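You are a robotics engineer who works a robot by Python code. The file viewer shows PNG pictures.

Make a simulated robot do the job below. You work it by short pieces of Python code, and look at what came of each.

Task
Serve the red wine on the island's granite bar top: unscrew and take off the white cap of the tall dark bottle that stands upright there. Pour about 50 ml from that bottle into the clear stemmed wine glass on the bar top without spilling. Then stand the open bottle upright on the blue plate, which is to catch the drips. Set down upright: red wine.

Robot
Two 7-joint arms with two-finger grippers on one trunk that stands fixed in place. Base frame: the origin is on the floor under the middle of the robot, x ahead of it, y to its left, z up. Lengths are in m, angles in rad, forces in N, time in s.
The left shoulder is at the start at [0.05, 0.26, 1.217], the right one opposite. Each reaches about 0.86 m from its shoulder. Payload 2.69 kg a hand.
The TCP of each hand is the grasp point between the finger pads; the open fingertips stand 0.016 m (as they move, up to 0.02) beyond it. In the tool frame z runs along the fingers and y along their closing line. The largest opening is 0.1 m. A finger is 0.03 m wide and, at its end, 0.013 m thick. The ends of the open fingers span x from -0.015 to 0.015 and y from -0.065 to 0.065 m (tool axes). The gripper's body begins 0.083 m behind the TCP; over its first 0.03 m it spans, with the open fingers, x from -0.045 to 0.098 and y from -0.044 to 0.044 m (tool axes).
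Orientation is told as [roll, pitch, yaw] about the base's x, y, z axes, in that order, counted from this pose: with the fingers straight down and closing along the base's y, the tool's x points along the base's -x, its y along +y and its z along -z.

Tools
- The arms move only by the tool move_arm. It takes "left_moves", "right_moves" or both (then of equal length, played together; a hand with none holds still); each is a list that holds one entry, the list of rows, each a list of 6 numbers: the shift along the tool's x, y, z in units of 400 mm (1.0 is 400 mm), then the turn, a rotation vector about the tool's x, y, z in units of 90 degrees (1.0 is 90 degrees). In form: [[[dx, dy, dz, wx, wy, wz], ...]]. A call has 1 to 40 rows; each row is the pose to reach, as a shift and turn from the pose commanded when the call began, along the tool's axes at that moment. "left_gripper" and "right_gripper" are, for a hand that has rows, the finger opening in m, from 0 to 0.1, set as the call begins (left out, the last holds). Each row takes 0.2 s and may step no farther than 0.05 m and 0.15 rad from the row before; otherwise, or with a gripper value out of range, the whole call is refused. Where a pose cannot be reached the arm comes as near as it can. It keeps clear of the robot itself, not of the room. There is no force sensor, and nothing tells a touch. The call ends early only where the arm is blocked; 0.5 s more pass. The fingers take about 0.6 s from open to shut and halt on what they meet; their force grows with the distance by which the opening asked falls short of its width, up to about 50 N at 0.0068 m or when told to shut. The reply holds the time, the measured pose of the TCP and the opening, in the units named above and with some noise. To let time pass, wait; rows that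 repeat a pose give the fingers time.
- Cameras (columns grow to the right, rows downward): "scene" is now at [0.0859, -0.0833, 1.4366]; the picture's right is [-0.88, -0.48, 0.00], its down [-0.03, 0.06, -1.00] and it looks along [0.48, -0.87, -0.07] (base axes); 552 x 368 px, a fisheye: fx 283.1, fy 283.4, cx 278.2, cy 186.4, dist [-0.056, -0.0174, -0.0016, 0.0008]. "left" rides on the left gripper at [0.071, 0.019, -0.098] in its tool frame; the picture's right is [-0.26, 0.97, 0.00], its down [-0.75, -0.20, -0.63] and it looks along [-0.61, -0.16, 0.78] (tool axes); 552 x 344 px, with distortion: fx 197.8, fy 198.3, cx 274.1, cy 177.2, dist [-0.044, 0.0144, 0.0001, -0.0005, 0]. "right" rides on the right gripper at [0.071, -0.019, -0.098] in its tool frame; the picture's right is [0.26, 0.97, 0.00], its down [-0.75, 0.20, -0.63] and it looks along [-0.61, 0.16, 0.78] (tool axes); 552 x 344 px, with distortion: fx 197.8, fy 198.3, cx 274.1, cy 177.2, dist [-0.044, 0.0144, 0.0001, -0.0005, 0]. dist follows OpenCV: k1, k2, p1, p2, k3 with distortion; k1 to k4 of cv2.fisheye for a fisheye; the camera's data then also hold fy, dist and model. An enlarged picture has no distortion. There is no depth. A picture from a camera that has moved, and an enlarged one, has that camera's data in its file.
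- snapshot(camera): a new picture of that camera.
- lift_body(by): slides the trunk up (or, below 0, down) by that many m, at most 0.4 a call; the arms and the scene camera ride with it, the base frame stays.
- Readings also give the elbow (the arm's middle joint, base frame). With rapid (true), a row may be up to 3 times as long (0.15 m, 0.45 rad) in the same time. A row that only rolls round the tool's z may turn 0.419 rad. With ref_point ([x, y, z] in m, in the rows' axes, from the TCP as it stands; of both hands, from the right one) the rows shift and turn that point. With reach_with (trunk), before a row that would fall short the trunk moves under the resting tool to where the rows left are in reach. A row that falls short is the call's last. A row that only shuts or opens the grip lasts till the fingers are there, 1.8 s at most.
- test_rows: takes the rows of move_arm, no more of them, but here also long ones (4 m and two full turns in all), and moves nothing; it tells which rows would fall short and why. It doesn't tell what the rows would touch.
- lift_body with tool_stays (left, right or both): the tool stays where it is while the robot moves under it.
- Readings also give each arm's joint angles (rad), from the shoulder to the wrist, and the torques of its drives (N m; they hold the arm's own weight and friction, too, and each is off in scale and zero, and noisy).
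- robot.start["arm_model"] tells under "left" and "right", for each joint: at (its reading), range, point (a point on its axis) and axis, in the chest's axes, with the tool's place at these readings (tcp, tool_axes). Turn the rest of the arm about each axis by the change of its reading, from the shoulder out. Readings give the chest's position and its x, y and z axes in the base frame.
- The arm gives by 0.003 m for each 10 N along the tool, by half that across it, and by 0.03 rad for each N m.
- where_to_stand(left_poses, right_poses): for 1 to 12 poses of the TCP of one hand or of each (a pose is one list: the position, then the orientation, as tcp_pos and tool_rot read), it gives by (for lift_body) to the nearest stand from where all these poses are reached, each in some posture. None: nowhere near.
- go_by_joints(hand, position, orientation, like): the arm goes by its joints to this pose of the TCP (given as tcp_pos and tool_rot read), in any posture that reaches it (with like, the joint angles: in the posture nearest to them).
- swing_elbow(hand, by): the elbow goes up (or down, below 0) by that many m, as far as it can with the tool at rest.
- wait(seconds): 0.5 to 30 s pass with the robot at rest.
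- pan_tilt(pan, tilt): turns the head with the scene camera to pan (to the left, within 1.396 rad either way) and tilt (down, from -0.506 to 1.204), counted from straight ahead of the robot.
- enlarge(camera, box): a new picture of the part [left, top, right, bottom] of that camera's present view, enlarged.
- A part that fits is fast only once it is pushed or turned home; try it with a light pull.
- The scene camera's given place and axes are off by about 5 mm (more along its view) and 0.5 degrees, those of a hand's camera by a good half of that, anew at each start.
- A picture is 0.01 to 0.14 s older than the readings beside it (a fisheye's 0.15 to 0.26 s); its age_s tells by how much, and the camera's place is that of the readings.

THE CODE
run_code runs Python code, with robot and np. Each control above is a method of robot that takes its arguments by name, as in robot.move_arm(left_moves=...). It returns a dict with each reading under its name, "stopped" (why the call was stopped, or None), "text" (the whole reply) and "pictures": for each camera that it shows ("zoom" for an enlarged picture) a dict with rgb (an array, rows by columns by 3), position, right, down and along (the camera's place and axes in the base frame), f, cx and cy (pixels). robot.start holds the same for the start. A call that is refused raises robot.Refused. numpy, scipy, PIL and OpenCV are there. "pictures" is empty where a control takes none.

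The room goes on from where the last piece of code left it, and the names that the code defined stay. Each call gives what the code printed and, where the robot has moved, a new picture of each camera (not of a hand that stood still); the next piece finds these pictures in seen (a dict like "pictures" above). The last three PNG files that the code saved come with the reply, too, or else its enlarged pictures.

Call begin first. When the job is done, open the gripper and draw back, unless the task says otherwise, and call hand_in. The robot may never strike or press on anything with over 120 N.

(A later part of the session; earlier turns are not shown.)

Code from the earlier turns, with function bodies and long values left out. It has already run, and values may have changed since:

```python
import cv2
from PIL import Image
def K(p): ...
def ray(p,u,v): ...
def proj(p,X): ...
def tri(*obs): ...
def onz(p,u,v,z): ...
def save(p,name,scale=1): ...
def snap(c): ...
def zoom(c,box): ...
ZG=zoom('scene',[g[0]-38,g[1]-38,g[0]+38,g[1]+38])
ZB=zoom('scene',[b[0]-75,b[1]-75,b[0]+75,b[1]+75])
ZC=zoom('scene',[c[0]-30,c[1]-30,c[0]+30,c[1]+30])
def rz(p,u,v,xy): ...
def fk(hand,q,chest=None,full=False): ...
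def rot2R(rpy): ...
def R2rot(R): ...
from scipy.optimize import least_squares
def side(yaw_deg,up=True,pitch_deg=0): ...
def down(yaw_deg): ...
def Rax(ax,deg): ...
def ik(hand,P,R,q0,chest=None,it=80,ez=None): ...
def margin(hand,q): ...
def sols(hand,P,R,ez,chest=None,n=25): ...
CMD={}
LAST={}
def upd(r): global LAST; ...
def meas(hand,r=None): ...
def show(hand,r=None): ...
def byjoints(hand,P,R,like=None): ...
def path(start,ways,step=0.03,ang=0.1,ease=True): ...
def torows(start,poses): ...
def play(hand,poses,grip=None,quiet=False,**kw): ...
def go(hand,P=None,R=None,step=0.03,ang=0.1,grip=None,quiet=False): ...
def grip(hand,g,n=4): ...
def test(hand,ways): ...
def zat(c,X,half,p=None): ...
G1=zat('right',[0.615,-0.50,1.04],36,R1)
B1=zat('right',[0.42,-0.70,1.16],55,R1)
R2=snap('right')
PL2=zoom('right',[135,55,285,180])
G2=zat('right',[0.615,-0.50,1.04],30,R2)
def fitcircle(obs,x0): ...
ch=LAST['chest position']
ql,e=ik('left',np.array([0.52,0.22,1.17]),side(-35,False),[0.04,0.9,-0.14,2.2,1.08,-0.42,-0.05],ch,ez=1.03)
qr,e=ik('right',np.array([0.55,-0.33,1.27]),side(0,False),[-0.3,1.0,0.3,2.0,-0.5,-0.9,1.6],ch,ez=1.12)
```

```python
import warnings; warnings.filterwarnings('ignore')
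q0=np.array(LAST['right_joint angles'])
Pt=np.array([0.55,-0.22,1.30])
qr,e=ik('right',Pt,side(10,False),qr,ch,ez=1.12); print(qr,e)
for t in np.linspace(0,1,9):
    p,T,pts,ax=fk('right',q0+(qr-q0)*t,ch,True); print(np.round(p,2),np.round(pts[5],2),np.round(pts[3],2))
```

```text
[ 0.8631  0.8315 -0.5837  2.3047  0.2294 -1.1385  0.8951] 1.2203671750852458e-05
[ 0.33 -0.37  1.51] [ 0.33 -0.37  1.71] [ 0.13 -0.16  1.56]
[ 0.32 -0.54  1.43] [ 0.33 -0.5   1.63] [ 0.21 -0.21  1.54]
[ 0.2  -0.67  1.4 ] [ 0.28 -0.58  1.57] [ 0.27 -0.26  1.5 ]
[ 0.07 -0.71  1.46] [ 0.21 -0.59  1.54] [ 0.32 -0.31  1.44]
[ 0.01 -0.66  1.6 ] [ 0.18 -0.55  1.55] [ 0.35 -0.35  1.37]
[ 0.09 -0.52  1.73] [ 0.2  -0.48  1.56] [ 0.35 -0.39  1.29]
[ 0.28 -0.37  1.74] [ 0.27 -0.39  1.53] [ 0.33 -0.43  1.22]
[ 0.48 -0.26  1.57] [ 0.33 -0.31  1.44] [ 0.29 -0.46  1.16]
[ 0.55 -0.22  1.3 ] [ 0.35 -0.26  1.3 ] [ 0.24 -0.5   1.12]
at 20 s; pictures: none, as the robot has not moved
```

```python
CMD['right']=meas('right')
test('right',[([0.60,-0.30,1.38],side(0,False))])
go('right',[0.60,-0.30,1.38],side(0,False),step=0.03,ang=0.1)
```

```text
right hand would fall short: row 1 (row 1: the arm would meet the robot's body; short by 0.305 m and 1.571 rad; another posture of the arm reaches the last pose; with reach_with the robot looks for a place from which the rows are in reach)
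!!! t: 19.8
left_tcp_pos: [0.5206, 0.2202, 1.1697]
left_tool_rot: [1.979, -1.568, -2.595]
left_finger_gap: 0.1
left_joint angles: [0.52, 1.216, -0.703, 2.22, -0.072, -0.237, 1.297]
left_joint torques: [10.46, 7.13, 7.01, 2.75, -0.15, 0.3, -0.08]
left_elbow: [0.125, 0.5668, 1.1548]
right_tcp_pos: [0.3321, -0.3673, 1.5099]
right_tool_rot: [-0.003, -0.002, -0.188]
right_finger_gap: 0.1
right_joint angles: [2.904, -0.346, 2.117, 1.267, 0.422, 2.005, 2.503]
right_joint torques: [8.05, 0.0, -2.77, -5.58, 0.03, -0.05, 0.04]
right_elbow: [0.137, -0.1622, 1.5613]
right hand out of reach, approached as far as the arm can: row 1 (row 1: the arm would meet the robot's body; short by 0.005 m and 0.035 rad)
right joints allow a turn about the tool's z of: [0.349, 0.0]
trunk travel left (down, up): [-0.315, 0.008]
chest position: [0.0002, -0.0002, 1.2572]
chest axes: [[1.0, 0.0, 0.0], [0.0, 1.0, 0.0], [0.0, 0.0, 1.0]]
head pan, tilt: [-0.801, 0.452]
Traceback (most recent call last):
  File "code15", line 3, in <module>
    go('right',[0.60,-0.30,1.38],side(0,False),step=0.03,ang=0.1)
    ~~^^^^^^^^^^^^^^^^^^^^^^^^^^^^^^^^^^^^^^^^^^^^^^^^^^^^^^^^^^^
  File "code9", line 31, in go
    return play(hand,path(CMD[hand],[(P,R)],step,ang),grip,quiet)
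  File "code9", line 25, in play
    print('!!!',r['text']); CMD[hand]=(P,R); raise RuntimeError('short')
                                             ^^^^^^^^^^^^^^^^^^^^^^^^^^^
RuntimeError: short
at 20 s; pictures: scene, left
```

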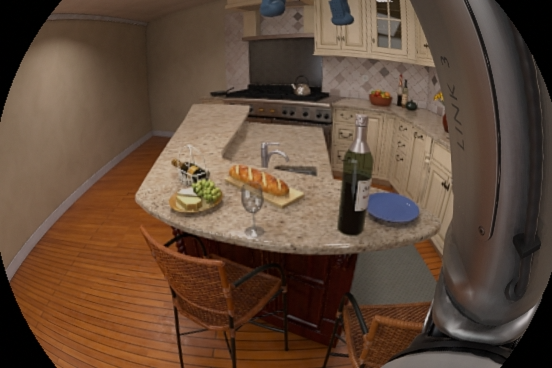

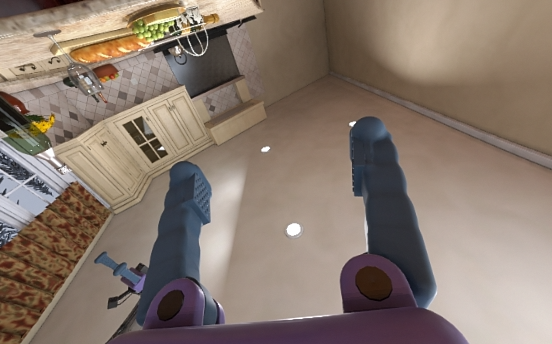

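```python
def ok(hand,ways,verbose=True):
    r=robot.test_rows(**{hand+'_moves':[torows(CMD[hand],[(np.array(P,float),R) for P,R in ways])]})
    good='every row is in reach' in r['text']
    if verbose and not good: print(r['text'])
    return good
def go(hand,P=None,R=None,step=0.03,ang=0.1,grip=None,quiet=False):
    P=CMD[hand][0] if P is None else P; R=CMD[hand][1] if R is None else R
    if not ok(hand,[(P,R)]): raise RuntimeError('would fall short, not moved')
    return play(hand,path(CMD[hand],[(P,R)],step,ang),grip,quiet)
for w in ([([0.40,-0.42,1.46],down(-10)),([0.60,-0.35,1.38],side(0,False))],
          [([0.42,-0.37,1.44],down(-10)),([0.62,-0.30,1.36],side(0,False))],
          [([0.48,-0.42,1.50],side(-10,False,60)),([0.62,-0.30,1.36],side(0,False))]):
    print(ok('right',w))
```

```text
right hand would fall short: row 2 (row 2: the arm would meet the robot's body; short by 0.149 m and 1.047 rad; another posture of the arm reaches the last pose; with reach_with the robot looks for a place from which the rows are in reach)
False
right hand would fall short: row 2 (row 2: the arm would meet the robot's body; short by 0.18 m and 1.257 rad; another posture of the arm reaches the last pose; with reach_with the robot looks for a place from which the rows are in reach)
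False
right hand would fall short: row 2 (row 2: the arm would meet the robot's body; short by 0.183 m and 0.855 rad; another posture of the arm reaches the last pose; with reach_with the robot looks for a place from which the rows are in reach)
False
at 20 s; pictures: scene
```

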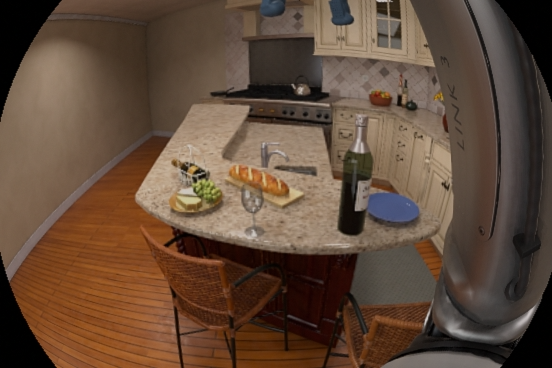

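```python
Pt=np.array([0.58,-0.20,1.48])
qr,e=ik('right',Pt,side(10,False),qr,ch,ez=1.20); print(qr,e)
try:
    byjoints('right',Pt,side(10,False),qr)
except robot.Refused as ex: print(ex)
```

```text
[ 1.3217  0.4266 -0.4146  1.9533  0.4237 -1.4553  0.5063] 1.0400494967633993e-05
it found no way there; nothing moved
at 20 s; pictures: scene
```

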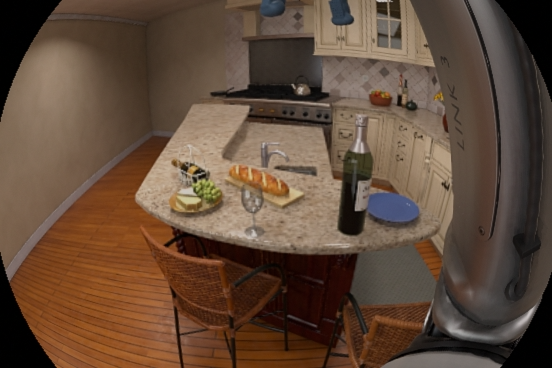

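```python
P,R=CMD['right']; W=P-0.205*R[:,2]
ways=[]
for pit,yaw,dW in [(70,-15,[0.01,-0.02,-0.01]),(45,-20,[0.02,-0.04,-0.03]),(20,-25,[0.03,-0.05,-0.06])]:
    Rn=side(yaw,False,pit); ways.append((W+dW+0.205*Rn[:,2],Rn))
print([w[0] for w in ways])
if ok('right',ways):
    play('right',path(CMD['right'],ways,ease=False))
    r=upd(robot.swing_elbow(hand='right',by=-0.2)); show('right'); print(r['text'][-400:])
```

```text
[array([ 0.4095, -0.4048,  1.5123]), array([ 0.488 , -0.4562,  1.5399]), array([ 0.5364, -0.498 ,  1.5848])]
t=23.1 right [ 0.5356 -0.5014  1.5851] gap 0.1 err mm [-0.8 -3.4  0.3] deg [ 0.19 -0.24 -0.43] 
    q [2.747, -0.314, 1.991, 1.368, 1.21, 0.81, 2.428] tau [11.32, -1.59, -3.78, -5.95, 0.61, -0.92, -0.01] elb [0.1791, -0.1751, 1.5517] chest z 1.2575 stopped None
t=25.8 right [ 0.5357 -0.4998  1.5843] gap 0.1 err mm [-0.7 -1.8 -0.5] deg [0.09 0.   0.01] 
    q [1.81, 0.136, 0.319, 1.365, 2.662, 1.82, 2.798] tau [16.29, -1.41, -2.58, 1.49, 0.4, -1.08, -0.01] elb [0.363, -0.3128, 1.3543] chest z 1.2579 stopped None
-1.221, -0.44]
right_finger_gap: 0.1
right_joint angles: [1.81, 0.136, 0.319, 1.365, 2.662, 1.82, 2.798]
right_joint torques: [16.29, -1.41, -2.58, 1.49, 0.4, -1.08, -0.01]
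right_elbow: [0.363, -0.3128, 1.3543]
trunk travel left (down, up): [-0.315, 0.008]
chest position: [0.0005, 0.0001, 1.2579]
chest axes: [[1.0, 0.0, 0.0], [0.0, 1.0, -0.0004], [0.0, 0.0004, 1.0]]
head pan, tilt: [-0.801, 0.452]
at 26 s; pictures: scene, right
```

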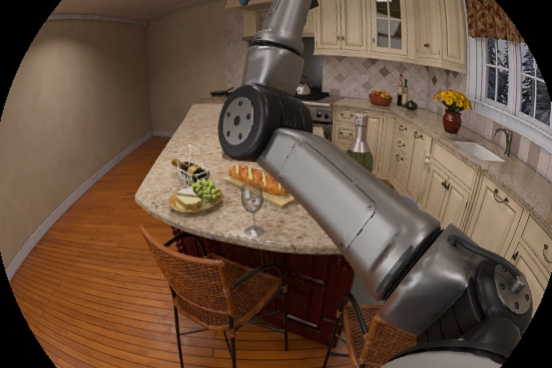

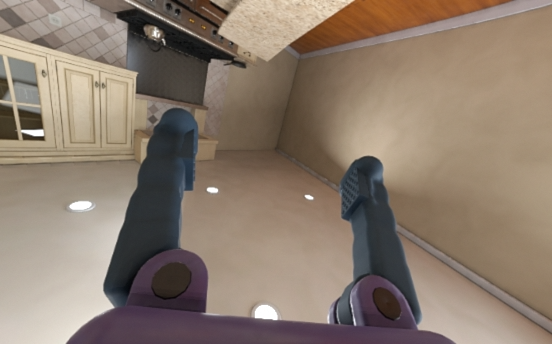

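```python
q=np.array(LAST['right_joint angles']); ch=LAST['chest position']
qa=np.array([1.35,0.35,0.0,1.5,2.4,0.45,2.4]); Pa,Ra=fk('right',qa,ch); print(Pa,Ra[:,2])
qb=np.array([1.0,0.6,-0.2,1.7,0.0,-0.6,0.8]); Pb,Rb=fk('right',qb,ch); print(Pb,Rb[:,2])
try:
    byjoints('right',Pb,Rb,qb)
except robot.Refused as ex:
    print(ex)
```

```text
[ 0.5572 -0.4713  1.6743] [ 0.4452 -0.4076  0.7973]
[ 0.6555 -0.401   1.4781] [ 0.871  -0.1101  0.4788]
it found no way there; nothing moved
at 26 s; pictures: scene
```

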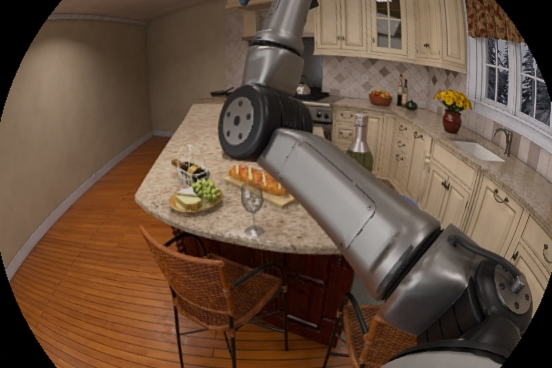

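```python
qa=np.array([1.3,0.3,0.0,1.55,2.4,0.3,2.4]); Pa,Ra=fk('right',qa,ch); print(Pa,Ra[:,2])
ways=[fk('right',q+(qa-q)*t,ch) for t in np.linspace(0.125,1,8)]
if ok('right',ways):
    play('right',path(CMD['right'],ways,step=0.04,ang=0.13,ease=False))
    q=np.array(LAST['right_joint angles'])
    qb=q.copy(); qb[4]=0.1; qb[5]=-0.35; qb[6]=0.7
    Pb,Rb=fk('right',qb,ch); print(Pb,Rb[:,2])
    try:
        byjoints('right',Pb,Rb,qb)
    except robot.Refused as ex:
        print(ex)
```

```text
[ 0.555  -0.4189  1.6724] [ 0.4164 -0.261   0.8709]
t=29.5 right [ 0.5541 -0.4201  1.6718] gap 0.1 err mm [-0.9 -1.2 -0.6] deg [-0.   -0.04 -0.28] 
    q [1.299, 0.288, 0.016, 1.55, 2.416, 0.288, 2.367] tau [17.33, 1.47, -0.03, 3.21, 0.05, -0.65, 0.01] elb [0.3608, -0.3513, 1.1906] chest z 1.2571 stopped None
[ 0.5903 -0.3836  1.6583] [ 0.5886 -0.0841  0.804 ]
t=33.0 right [ 0.5902 -0.3844  1.6577] gap 0.1 err mm [-0.1 -0.8 -0.6] deg [ 0.1   0.21 -0.05] 
    q [1.306, 0.293, 0.009, 1.546, 0.086, -0.356, 0.719] tau [18.32, 0.69, 0.97, 2.85, 0.05, 0.69, 0.09] elb [0.3617, -0.3551, 1.1887] chest z 1.2562 stopped None
at 33 s; pictures: scene, right, left
```

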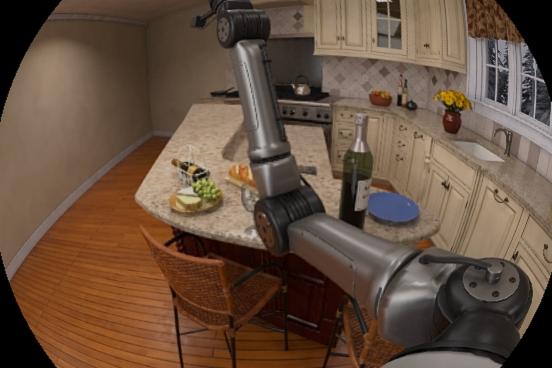

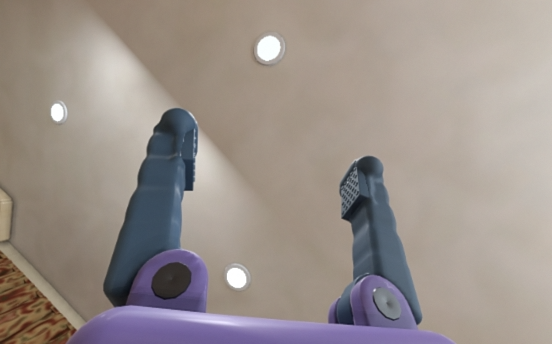

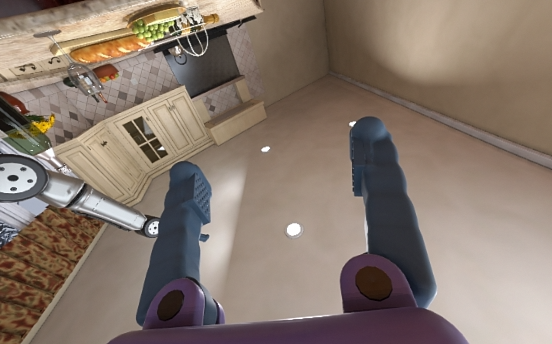

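```python
go('right',[0.60,-0.30,1.36],side(5,False),step=0.04,ang=0.12)
r=upd(robot.swing_elbow(hand='right',by=0.10)); show('right')
```

```text
t=35.9 right [ 0.6001 -0.3018  1.3592] gap 0.1 err mm [ 0.1 -1.8 -0.8] deg [-0.   -0.33 -0.13] 
    q [0.888, 0.714, -0.288, 2.075, 0.415, -1.14, 0.543] tau [13.32, 4.71, 5.58, 1.6, -0.36, 0.98, 0.0] elb [0.257, -0.4715, 1.11] chest z 1.2563 stopped None
t=37.4 right [ 0.6004 -0.302   1.3594] gap 0.1 err mm [ 0.4 -2.  -0.6] deg [ 0.07 -0.32  0.04] 
    q [1.234, 1.066, -0.822, 2.073, 0.433, -0.962, 0.99] tau [12.46, 3.05, 7.8, -0.11, -0.57, 0.67, -0.01] elb [0.2168, -0.5427, 1.2133] chest z 1.256 stopped None
at 37 s; pictures: scene, right
```

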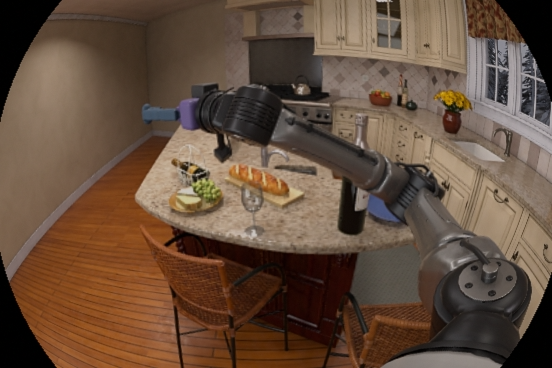

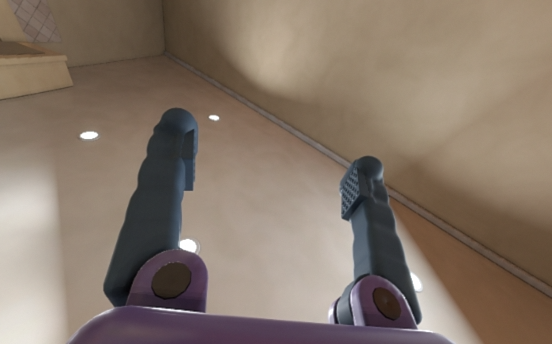

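```python
H1=zoom('scene',[135,60,295,190])
P,R=meas('right')
for t in [(0,0,0),(0.098,0,-0.083),(0.098,0,-0.113),(0.071,-0.019,-0.098),(0,0,-0.205)]:
    print(t,proj(H1,P+R@np.array(t)))
c=np.zeros(3)
def onplane(p,u,v,X0,n):
    o,d=ray(p,u,v); return o+d*np.dot(X0-o,n)/np.dot(d,n)
```

```text
(0, 0, 0) [[189.1834 244.6236]]
(0.098, 0, -0.083) [[290.9385 423.7585]]
(0.098, 0, -0.113) [[322.7357 435.5352]]
(0.071, -0.019, -0.098) [[327.0822 379.0907]]
(0, 0, -0.205) [[429.883  290.6459]]
at 37 s; pictures: 060_zoom.png
```

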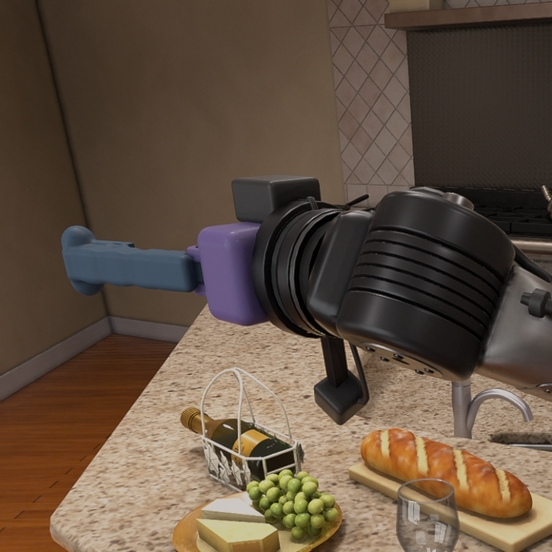

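```python
Bxy=np.array([0.4207,-0.691]); yawB=-45; RB=side(yawB,False)
pre=np.r_[Bxy,1.11]-0.11*RB[:,2]; print(pre)
ways=[([0.47,-0.45,1.28],side(-18,False)),([0.39,-0.55,1.17],side(-35,False)),(pre,RB)]
if ok('right',ways):
    go('right',*ways[0]); go('right',*ways[1])
```

```text
[ 0.3429 -0.6132  1.11  ]
t=40.0 right [ 0.4701 -0.4514  1.2793] gap 0.1 err mm [ 0.1 -1.4 -0.7] deg [0.2  0.19 0.01] 
    q [0.927, 1.738, -0.869, 2.442, 0.096, -1.052, 1.611] tau [5.48, 7.41, 7.15, -0.75, -0.8, -0.16, 0.01] elb [0.0255, -0.5871, 1.2896] chest z 1.2559 stopped None
t=42.2 right [ 0.3902 -0.5498  1.1707] gap 0.1 err mm [0.2 0.2 0.7] deg [-0.07 -0.32  0.38] 
    q [0.799, 1.937, -1.328, 2.447, -0.41, -1.26, 2.11] tau [2.63, 8.02, 6.22, 0.71, -0.72, -0.68, 0.0] elb [-0.0166, -0.5765, 1.3277] chest z 1.2559 stopped None
at 42 s; pictures: scene, right
```

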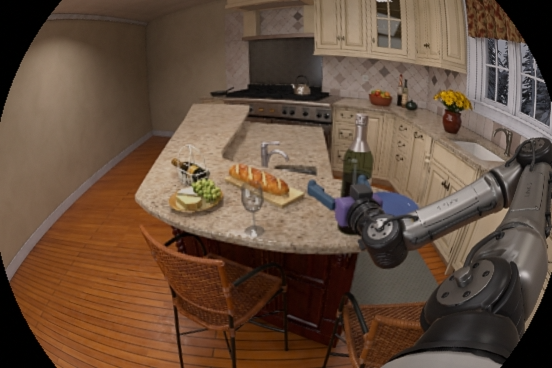

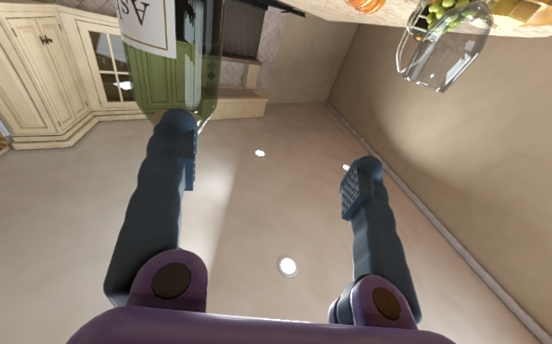

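```python
G3=zoom('right',[380,0,530,100])
Bq=zoom('right',[90,0,270,140])
go('right',pre,RB)
R3=snap('right')
def overlay(p,curves,name,scale=2):
    im=cv2.resize(np.asarray(p['rgb']).astype(np.uint8),None,fx=scale,fy=scale,interpolation=cv2.INTER_CUBIC)
    for c in curves:
        c=np.atleast_2d(c); c=c[(c-p['position'])@p['along']>0.02]
        if not len(c): continue
        for u,v in proj(p,c):
            if abs(u)<3000 and abs(v)<3000: cv2.circle(im,(int(round((u+0.5)*scale-0.5)),int(round((v+0.5)*scale-0.5))),1,(0,255,255),-1)
    Image.fromarray(im).save(name)
def circ(C,r,ax=(0,0,1),n=48):
    ax=np.array(ax,float); a=np.cross(ax,[1,0.2,0.1]); a/=np.linalg.norm(a); b=np.cross(ax,a)
    t=np.linspace(0,2*np.pi,n,endpoint=False)[:,None]; return np.array(C)+r*(a*np.cos(t)+b*np.sin(t))
overlay(R3,[circ(np.r_[Bxy,z],r_) for z,r_ in [(1.10,0.04),(1.14,0.04),(1.195,0.04),(1.289,0.0166),(1.3105,0.0166)]],'a.png')
save(G3,'b.png',1.5)
```

```text
t=44.1 right [ 0.3407 -0.6143  1.1098] gap 0.1 err mm [-2.2 -1.1 -0.2] deg [-0.03 -0.04 -0.16] 
    q [0.731, 1.92, -1.525, 2.33, -0.525, -1.405, 2.306] tau [2.18, 9.55, 5.74, 0.66, -0.62, -0.69, 0.0] elb [-0.0134, -0.5734, 1.3253] chest z 1.2559 stopped None
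at 44 s; pictures: scene, right, a.png, b.png
```

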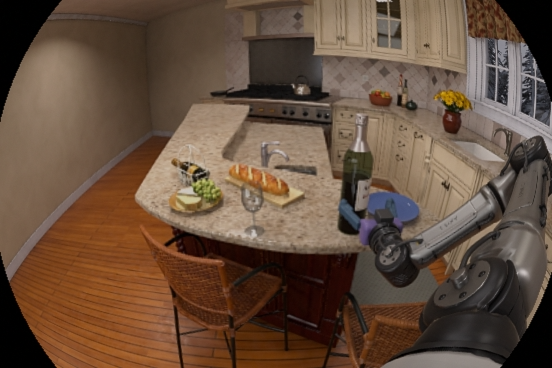

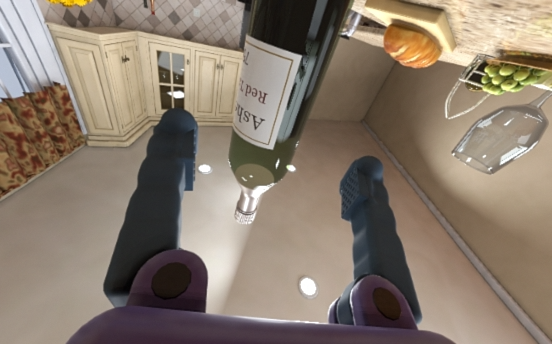

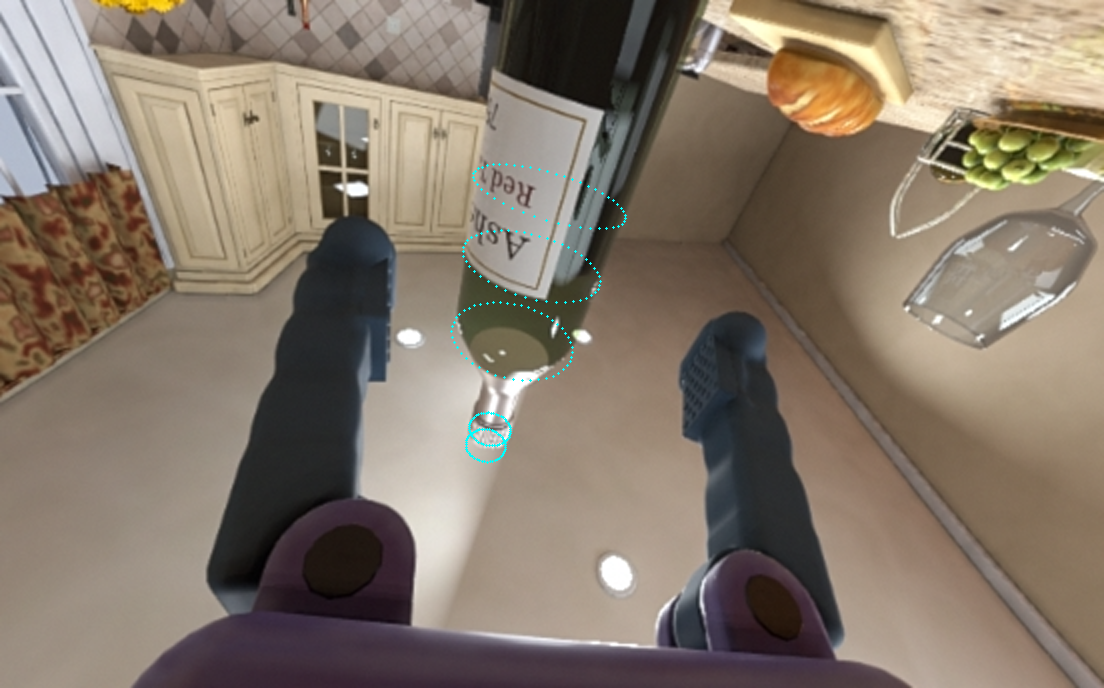

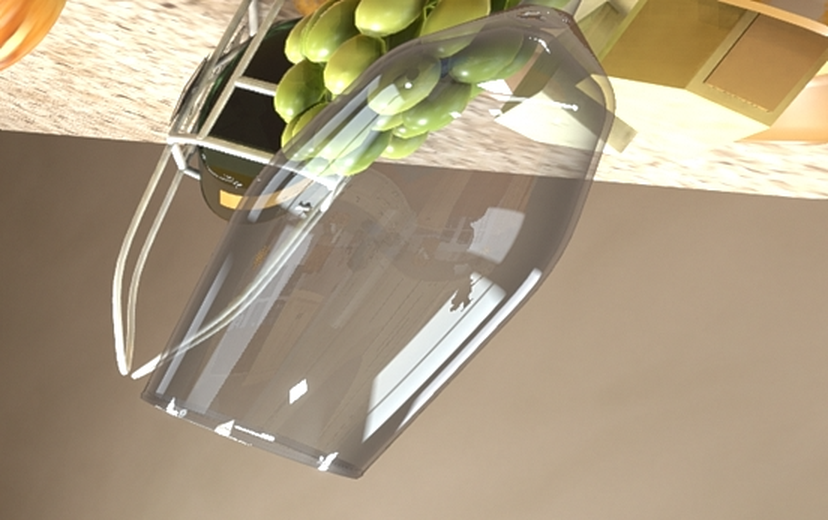

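```python
def rectify(p,xy,zr,hw,ppm=5000,name=None,grid=0.01):
    xy=np.array(xy); d=np.r_[xy-p['position'][:2],0]; d/=np.linalg.norm(d); n=np.array([d[1],-d[0],0])
    us=np.arange(-hw,hw,1/ppm); zs=np.arange(zr[1],zr[0],-1/ppm)
    U,Z=np.meshgrid(us,zs); X=np.r_[xy,0]+U[...,None]*n+Z[...,None]*np.array([0,0,1.])
    Xc=X.reshape(-1,3)-p['position']
    if 'dist' in p: uv=proj(p,X.reshape(-1,3))
    else:
        w=Xc@p['along']; uv=np.stack([Xc@p['right']/w*p['f']+p['cx'],Xc@p['down']/w*p.get('fy',p['f'])+p['cy']],1)
    uv=uv.reshape(U.shape+(2,)).astype(np.float32)
    im=cv2.remap(np.asarray(p['rgb']).astype(np.uint8),uv[...,0],uv[...,1],cv2.INTER_CUBIC)
    if grid:
        for z in np.arange(np.ceil(zr[0]/grid)*grid,zr[1],grid):
            y=int(round((zr[1]-z)*ppm)); cv2.line(im,(0,y),(14,y),(0,255,255),1); cv2.line(im,(im.shape[1]-14,y),(im.shape[1],y),(0,255,255),1); cv2.putText(im,'%.2f'%z,(16,y+4),0,0.4,(0,255,255),1)
        for u in np.arange(-np.floor(hw/grid)*grid,hw,grid):
            x=int(round((u+hw)*ppm)); L=30 if abs(u)<1e-6 else 12; cv2.line(im,(x,0),(x,L),(0,255,255),1); cv2.line(im,(x,im.shape[0]-L),(x,im.shape[0]),(0,255,255),1)
    if name: Image.fromarray(im).save(name)
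    return im
Gxy=np.array([0.620,-0.4978])
G4=zoom('right',[430,80,552,185])
N4=zoom('right',[205,140,305,235])
B4=zoom('right',[200,0,380,180])
a=rectify(G3,Gxy,(1.02,1.13),0.05); b=rectify(G4,Gxy,(1.02,1.13),0.05)
save(np.hstack([a,b]),'a.png'); save(N4,'b.png'); save(B4,'c.png')
```

```text
at 44 s; pictures: a.png, b.png, c.png
```

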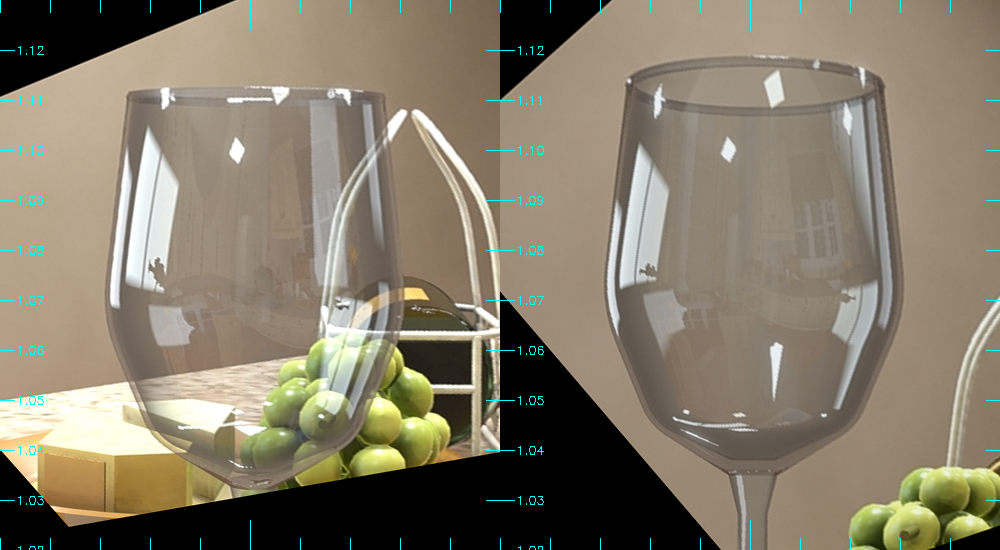

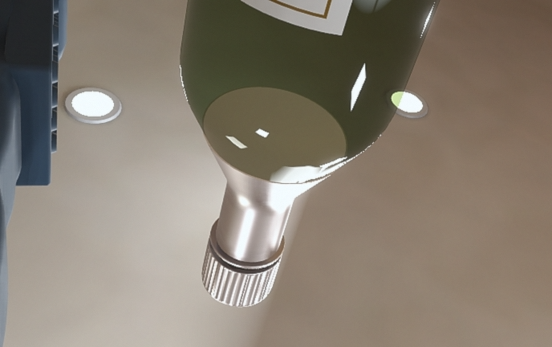

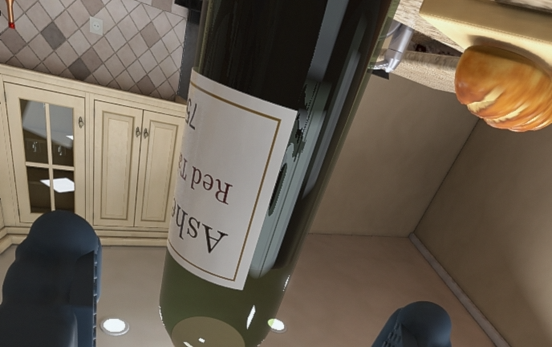

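```python
obs=[(B4,[(203,10),(191,72),(168,240),(162,290),(390,10),(345,125),(300,245)]),
     (Bq,[]),
     (PL2,[(354,130),(340,165),(432,125),(427,180)]),
     (B1,[(272,93),(366,100),(345,170)]),
     (ZB,[(188,240),(183,293),(168,455),(289,240),(283,293),(257,462)])]
def res(x):
    return [abs(rz(p,u,v,x[:2])[0])-x[2] for p,pts in obs for u,v in pts]
def rzf(p,u,v,xy):
    o,d=ray(p,u,v); n=np.array([d[1],-d[0]]);n/=np.linalg.norm(n); return float(np.dot(o[:2]-xy,n))
f=least_squares(lambda x:[abs(rzf(p,u,v,x[:2]))-x[2] for p,pts in obs for u,v in pts],[0.42,-0.69,0.04]); print(f.x,np.round(f.fun,4))
print([rz(N4,u,v,f.x[:2]) for u,v in [(202,275),(277,282),(209,238),(284,244),(224,190),(293,200)]])
a=rectify(Bq,f.x[:2],(1.10,1.33),0.06,ppm=3000); b=rectify(N4,f.x[:2],(1.10,1.33),0.06,ppm=3000); c=rectify(ZB,f.x[:2],(1.10,1.33),0.06,ppm=3000)
save(np.hstack([a,b,c]),'a.png')
```

```text
[ 0.4174 -0.6883  0.0384] [-0.0022 -0.0009 -0.0014 -0.0021 -0.0016 -0.0019 -0.0015  0.0015 -0.
 -0.0014  0.0001  0.0014  0.0028  0.0025  0.0015  0.0008 -0.0017 -0.0006
  0.0014  0.003 ]
[(0.0148, 1.2924), (-0.0175, 1.2848), (0.0151, 1.2681), (-0.0155, 1.2608), (0.0134, 1.2394), (-0.0137, 1.2355)]
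at 44 s; pictures: a.png
```

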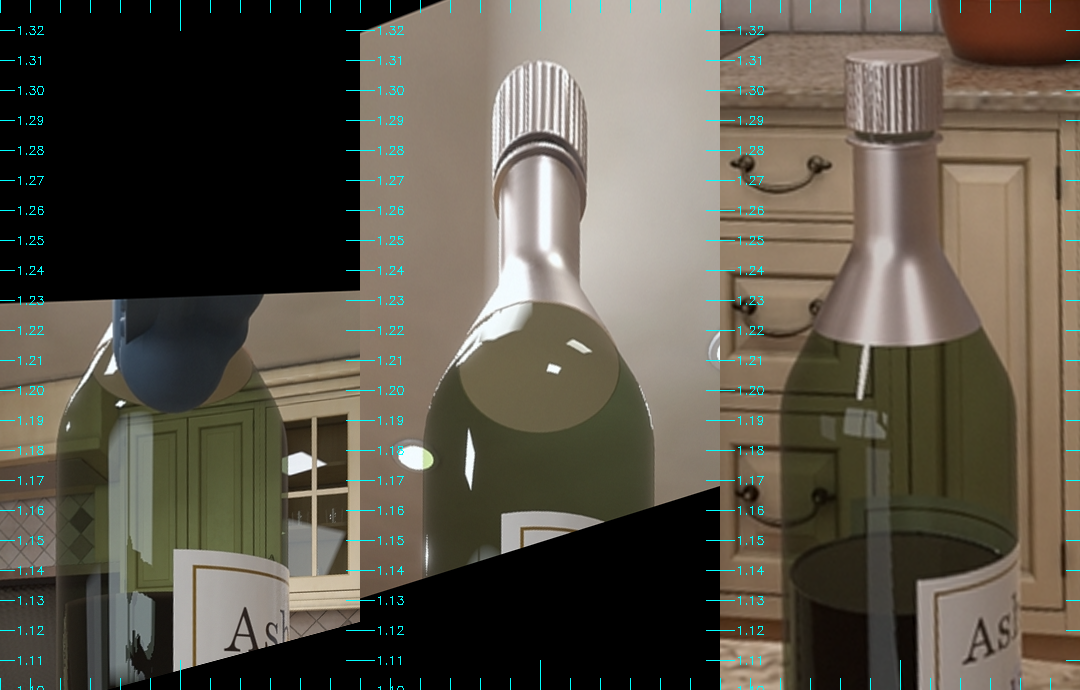

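```python
Bxy=np.array([0.423,-0.693])
go('right',np.r_[Bxy,1.105]-0.045*RB[:,2],RB,step=0.015)
R5=snap('right')
overlay(R5,[circ(np.r_[Bxy,z],r_) for z,r_ in [(1.07,0.039),(1.10,0.039),(1.135,0.039),(1.19,0.039),(1.282,0.016),(1.304,0.016)]],'a.png')
B5=zoom('right',[170,20,400,300])
save(rectify(B5,Bxy,(1.08,1.33),0.07,ppm=3000),'b.png')
```

```text
t=46.1 right [ 0.3913 -0.662   1.106 ] gap 0.1 err mm [ 0.1 -0.8  1. ] deg [-0.06 -0.08 -0.22] 
    q [0.761, 1.833, -1.443, 2.108, -0.466, -1.239, 2.281] tau [3.84, 10.21, 6.69, 0.59, -0.6, -0.86, 0.02] elb [0.0058, -0.5848, 1.3042] chest z 1.2559 stopped None
at 46 s; pictures: scene, right, a.png, b.png
```

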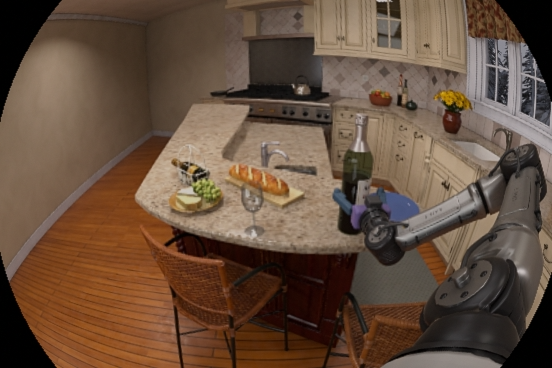

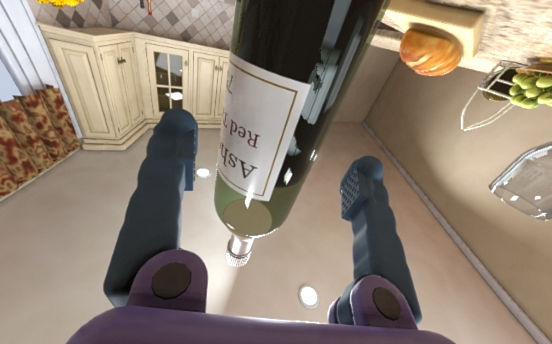

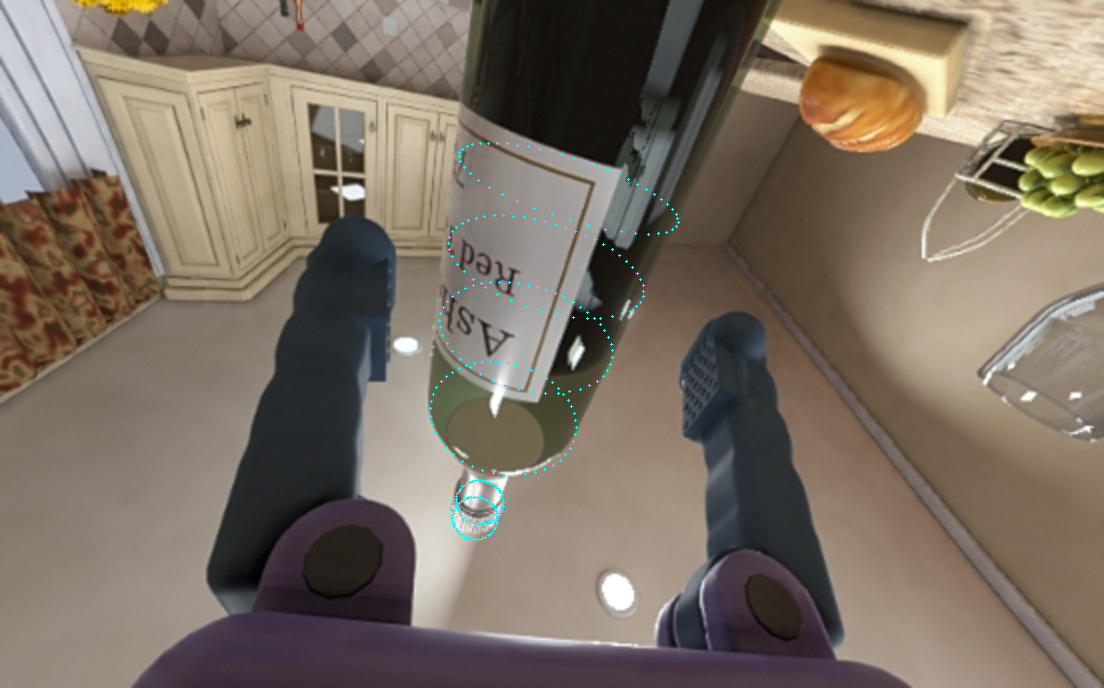

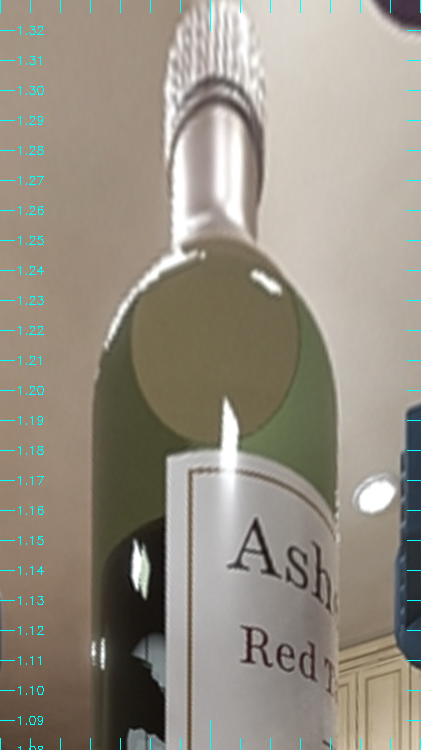

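```python
Bxy=np.array([0.422,-0.694])
go('right',np.r_[Bxy,1.105]+0.003*RB[:,2],RB,step=0.012)
grip('right',0.086,3)
save(snap('right'),'a.png',1.5)
grip('right',0.076,3)
grip('right',0.0,4)
```

```text
t=48.0 right [ 0.426  -0.6963  1.1059] gap 0.1 err mm [ 1.9 -0.2  0.9] deg [-0.05 -0.09  0.01] 
    q [0.78, 1.766, -1.391, 1.941, -0.442, -1.117, 2.264] tau [4.95, 10.62, 7.28, 0.02, -0.57, -0.69, 0.02] elb [0.0201, -0.5872, 1.2902] chest z 1.2559 stopped None
t=49.0 right [ 0.426  -0.6962  1.106 ] gap 0.0861 err mm [ 1.9 -0.1  1. ] deg [-0.02 -0.04  0.01] 
    q [0.78, 1.766, -1.391, 1.943, -0.442, -1.117, 2.264] tau [4.68, 10.72, 7.14, -0.17, -0.67, -0.76, 0.04] elb [0.0201, -0.5872, 1.2902] chest z 1.2559 stopped None
t=50.2 right [ 0.4239 -0.6964  1.1058] gap 0.0805 err mm [-0.2 -0.3  0.8] deg [-0.03 -0.22 -0.27] 
    q [0.78, 1.768, -1.393, 1.941, -0.443, -1.117, 2.267] tau [4.1, 9.0, 6.71, 1.09, -0.69, -0.1, 0.01] elb [0.0224, -0.5881, 1.2922] chest z 1.2559 stopped None
t=51.2 right [ 0.4237 -0.6965  1.1058] gap 0.0805 err mm [-0.4 -0.4  0.8] deg [-0.   -0.27 -0.27] 
    q [0.78, 1.768, -1.393, 1.941, -0.442, -1.119, 2.267] tau [4.3, 8.79, 6.52, 0.94, -0.71, -0.05, 0.03] elb [0.0224, -0.5881, 1.2922] chest z 1.2559 stopped None
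at 51 s; pictures: scene, right, left, a.png
```

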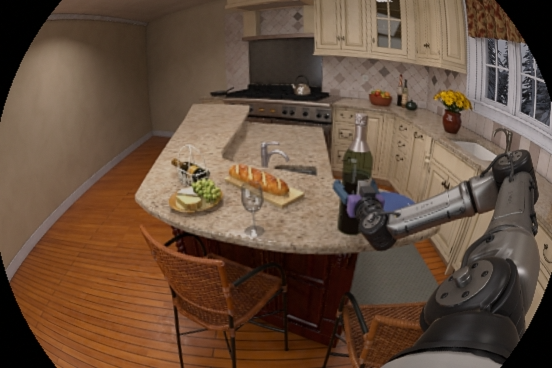

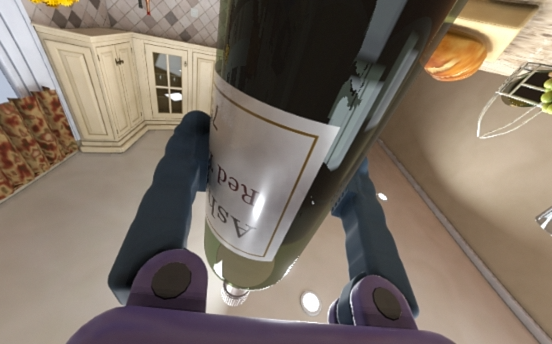

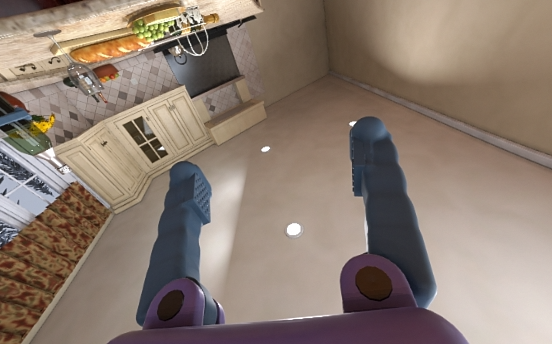

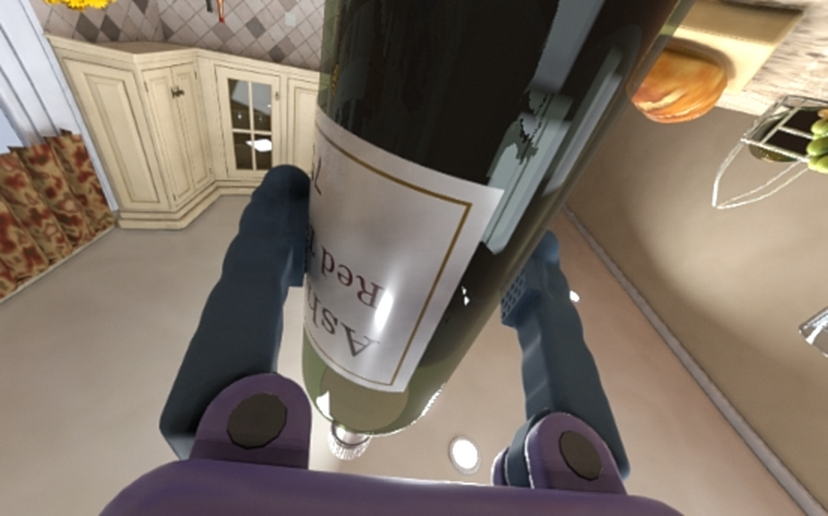

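```python
Rg0=snap('right'); Pg0=meas('right'); tau0=np.array(LAST['right_joint torques'])
robot.pan_tilt(pan=-0.95,tilt=0.45); robot.wait(seconds=0.5); Sg0=snap('scene'); ZBg0=zat('scene',np.r_[Bxy,1.14],80,Sg0)
go('right',CMD['right'][0]+[0,0,0.03],step=0.008)
Rg1=snap('right')
def track(p0,p1,pts,w=12,sr=15):
    a=cv2.cvtColor(np.asarray(p0['rgb']).astype(np.uint8),cv2.COLOR_RGB2GRAY); b=cv2.cvtColor(np.asarray(p1['rgb']).astype(np.uint8),cv2.COLOR_RGB2GRAY); out=[]
    for u,v in pts:
        T=a[v-w:v+w+1,u-w:u+w+1]; y0=max(v-w-sr,0); x0=max(u-w-sr,0); S=b[y0:v+w+sr+1,x0:u+w+sr+1]
        m=cv2.matchTemplate(S,T,cv2.TM_CCOEFF_NORMED); _,mx,_,(i,j)=cv2.minMaxLoc(m)
        di=dj=0
        if 0<i<m.shape[1]-1: di=0.5*(m[j,i-1]-m[j,i+1])/(m[j,i-1]-2*m[j,i]+m[j,i+1])
        if 0<j<m.shape[0]-1: dj=0.5*(m[j-1,i]-m[j+1,i])/(m[j-1,i]-2*m[j,i]+m[j+1,i])
        out.append((round(float(x0+i+di+w-u),1),round(float(y0+j+dj+w-v),1),round(mx,2)))
    return out
print(track(Rg0,Rg1,[(330,130),(262,255),(238,188)]))
ZBg1=zat('scene',np.r_[Bxy,1.14],80,Sg0)
```

```text
t=55.1 right [ 0.4247 -0.6963  1.1357] gap 0.0808 err mm [ 0.6 -0.2  0.7] deg [ 0.1  -0.02  0.14] 
    q [0.803, 1.822, -1.342, 1.983, -0.38, -1.075, 2.204] tau [4.44, 9.17, 8.13, 0.13, -0.94, -0.41, 0.01] elb [0.0083, -0.5855, 1.306] chest z 1.2559 stopped None
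[(8.8, -15.0, 0.43), (4.0, 3.1, 0.42), (0.9, -9.0, 0.34)]
at 55 s; pictures: scene, right, left, 092_zoom.png, 096_zoom.png
```

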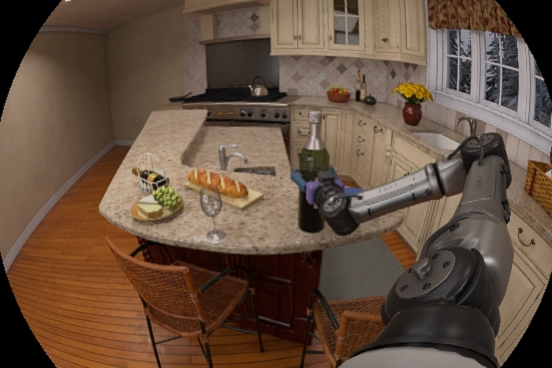

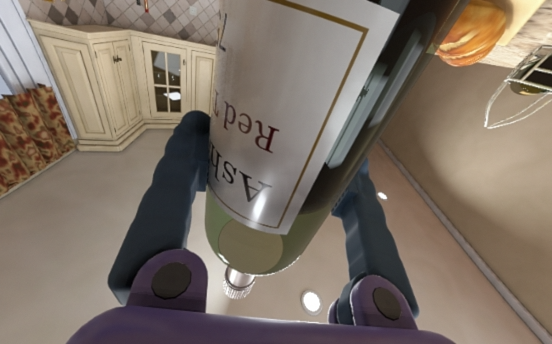

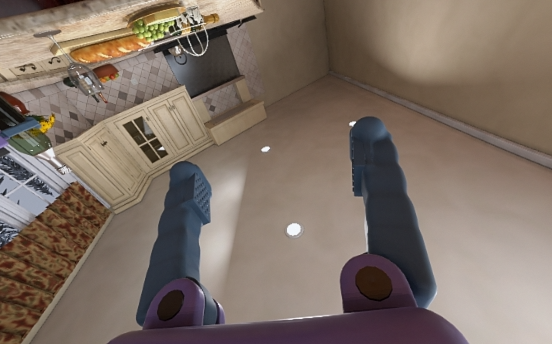

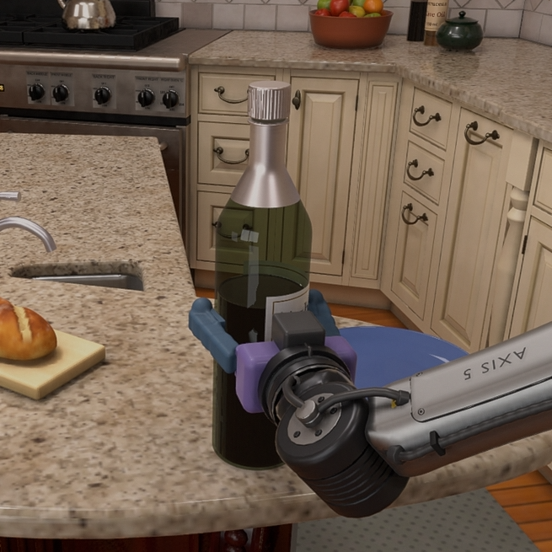

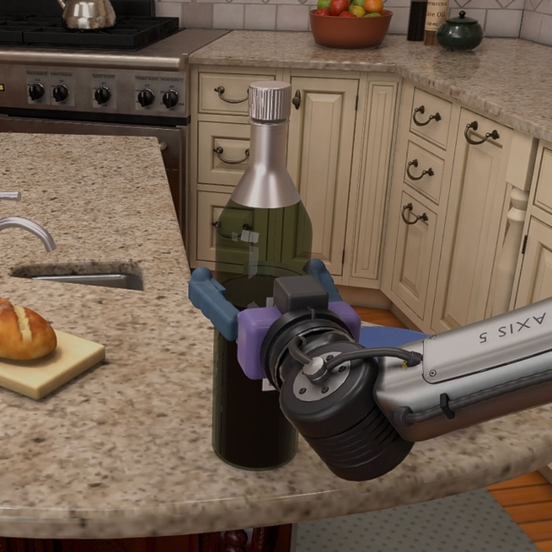

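```python
print(robot.wait(seconds=0.5)['text'])
F1=zoom('right',[130,90,270,230]); F2=zoom('right',[290,120,430,260])
F3=zat('scene',np.r_[Bxy,1.135],35,Sg0)
```

```text
t: 55.6
left_tcp_pos: [0.5204, 0.2199, 1.17]
left_tool_rot: [1.95, -1.565, -2.566]
left_finger_gap: 0.1
left_joint angles: [0.531, 1.22, -0.709, 2.224, -0.063, -0.241, 1.293]
left_joint torques: [10.1, 6.52, 7.16, 2.65, -0.16, 0.3, -0.03]
left_elbow: [0.1272, 0.5648, 1.1537]
right_tcp_pos: [0.4248, -0.6962, 1.1357]
right_tool_rot: [0.821, -1.57, -1.605]
right_finger_gap: 0.0808
right_joint angles: [0.803, 1.82, -1.342, 1.983, -0.38, -1.075, 2.204]
right_joint torques: [4.5, 8.85, 7.75, 0.23, -0.89, -0.33, 0.08]
right_elbow: [0.0058, -0.5825, 1.3012]
trunk travel left (down, up): [-0.315, 0.008]
chest position: [-0.0003, -0.0007, 1.2559]
chest axes: [[1.0, 0.0, 0.0003], [0.0, 1.0, 0.0002], [-0.0003, -0.0002, 1.0]]
head pan, tilt: [-0.948, 0.45]
at 56 s; pictures: scene, right, 099_zoom.png, 100_zoom.png, 101_zoom.png
```

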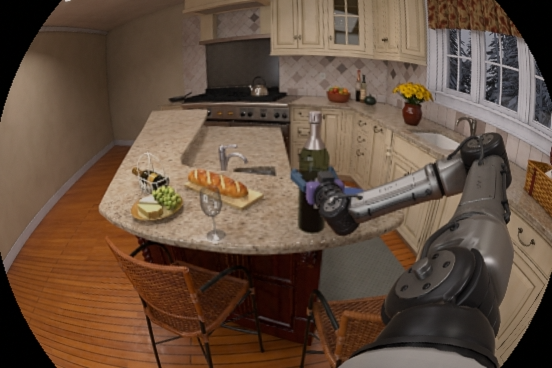

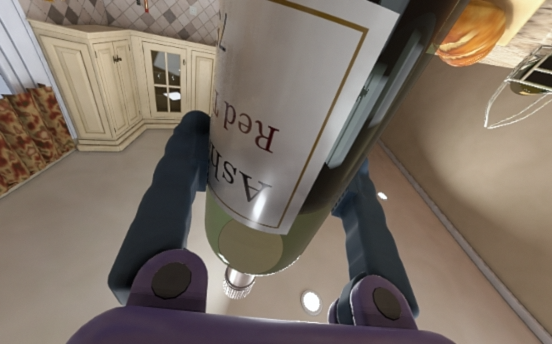

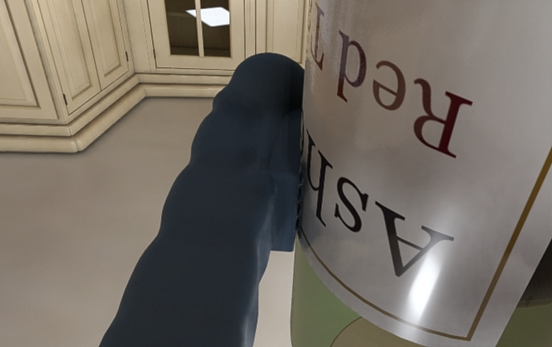

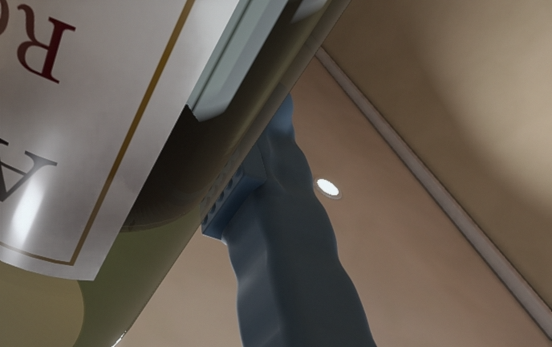

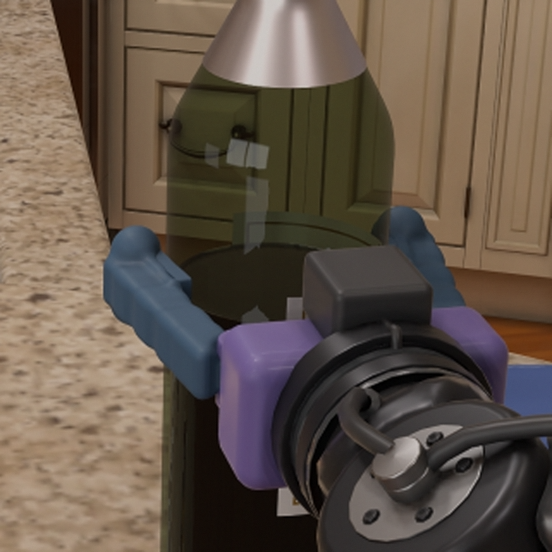

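```python
grip('right',0.1,3)
go('right',np.r_[Bxy,1.105]+0.002*RB[:,2],RB,step=0.012)
r=upd(robot.move_arm(right_moves=[[[0,0,0,0,0,0]]],right_gripper=0.0)); show('right'); print(r['text'][-500:])
for i in range(2):
    upd(robot.wait(seconds=1.0)); show('right')
```

```text
t=56.6 right [ 0.4249 -0.6961  1.1356] gap 0.0999 err mm [0.8 0.  0.6] deg [ 0.22 -0.01  0.19] 
    q [0.803, 1.822, -1.342, 1.983, -0.38, -1.075, 2.204] tau [4.29, 10.95, 7.31, -0.41, -0.68, -0.71, 0.02] elb [0.0058, -0.5867, 1.3023] chest z 1.2559 stopped None
t=58.3 right [ 0.4221 -0.696   1.1042] gap 0.0999 err mm [-1.3 -0.6 -0.8] deg [0.1  0.01 0.14] 
    q [0.773, 1.775, -1.395, 1.946, -0.447, -1.114, 2.276] tau [4.16, 10.42, 6.89, -0.75, -0.75, -0.87, 0.11] elb [0.019, -0.5857, 1.2893] chest z 1.2559 stopped None
t=59.4 right [ 0.4232 -0.6956  1.1057] gap 0.08 err mm [-0.2 -0.2  0.7] deg [0.04 0.02 0.08] 
    q [0.773, 1.775, -1.393, 1.948, -0.443, -1.114, 2.272] tau [3.99, 12.36, 6.49, -1.07, -0.36, -1.15, 0.08] elb [0.019, -0.5857, 1.2893] chest z 1.2559 stopped None
ight_tool_rot: [0.41, -1.57, -1.194]
right_finger_gap: 0.08
right_joint angles: [0.773, 1.775, -1.393, 1.948, -0.443, -1.114, 2.272]
right_joint torques: [3.99, 12.36, 6.49, -1.07, -0.36, -1.15, 0.08]
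right_elbow: [0.019, -0.5857, 1.2893]
right joints allow a turn about the tool's z of: [0.698, -6.283]
trunk travel left (down, up): [-0.315, 0.008]
chest position: [0.0002, -0.0003, 1.2559]
chest axes: [[1.0, 0.0, -0.0003], [0.0, 1.0, -0.0002], [0.0003, 0.0002, 1.0]]
head pan, tilt: [-0.948, 0.45]
t=60.4 right [ 0.4232 -0.6956  1.1057] gap 0.08 err mm [-0.2 -0.2  0.7] deg [0.1  0.02 0.25] 
    q [0.773, 1.775, -1.393, 1.948, -0.445, -1.114, 2.272] tau [4.04, 12.04, 6.41, -1.05, -0.36, -1.15, 0.0] elb [0.019, -0.5857, 1.2893] chest z 1.2559 stopped None
t=61.4 right [ 0.4231 -0.6956  1.1057] gap 0.08 err mm [-0.3 -0.2  0.7] deg [0.1  0.02 0.14] 
    q [0.773, 1.775, -1.393, 1.948, -0.445, -1.114, 2.272] tau [4.09, 11.94, 6.61, -1.05, -0.36, -1.15, 0.03] elb [0.019, -0.5857, 1.2893] chest z 1.2559 stopped None
at 61 s; pictures: scene, right
```

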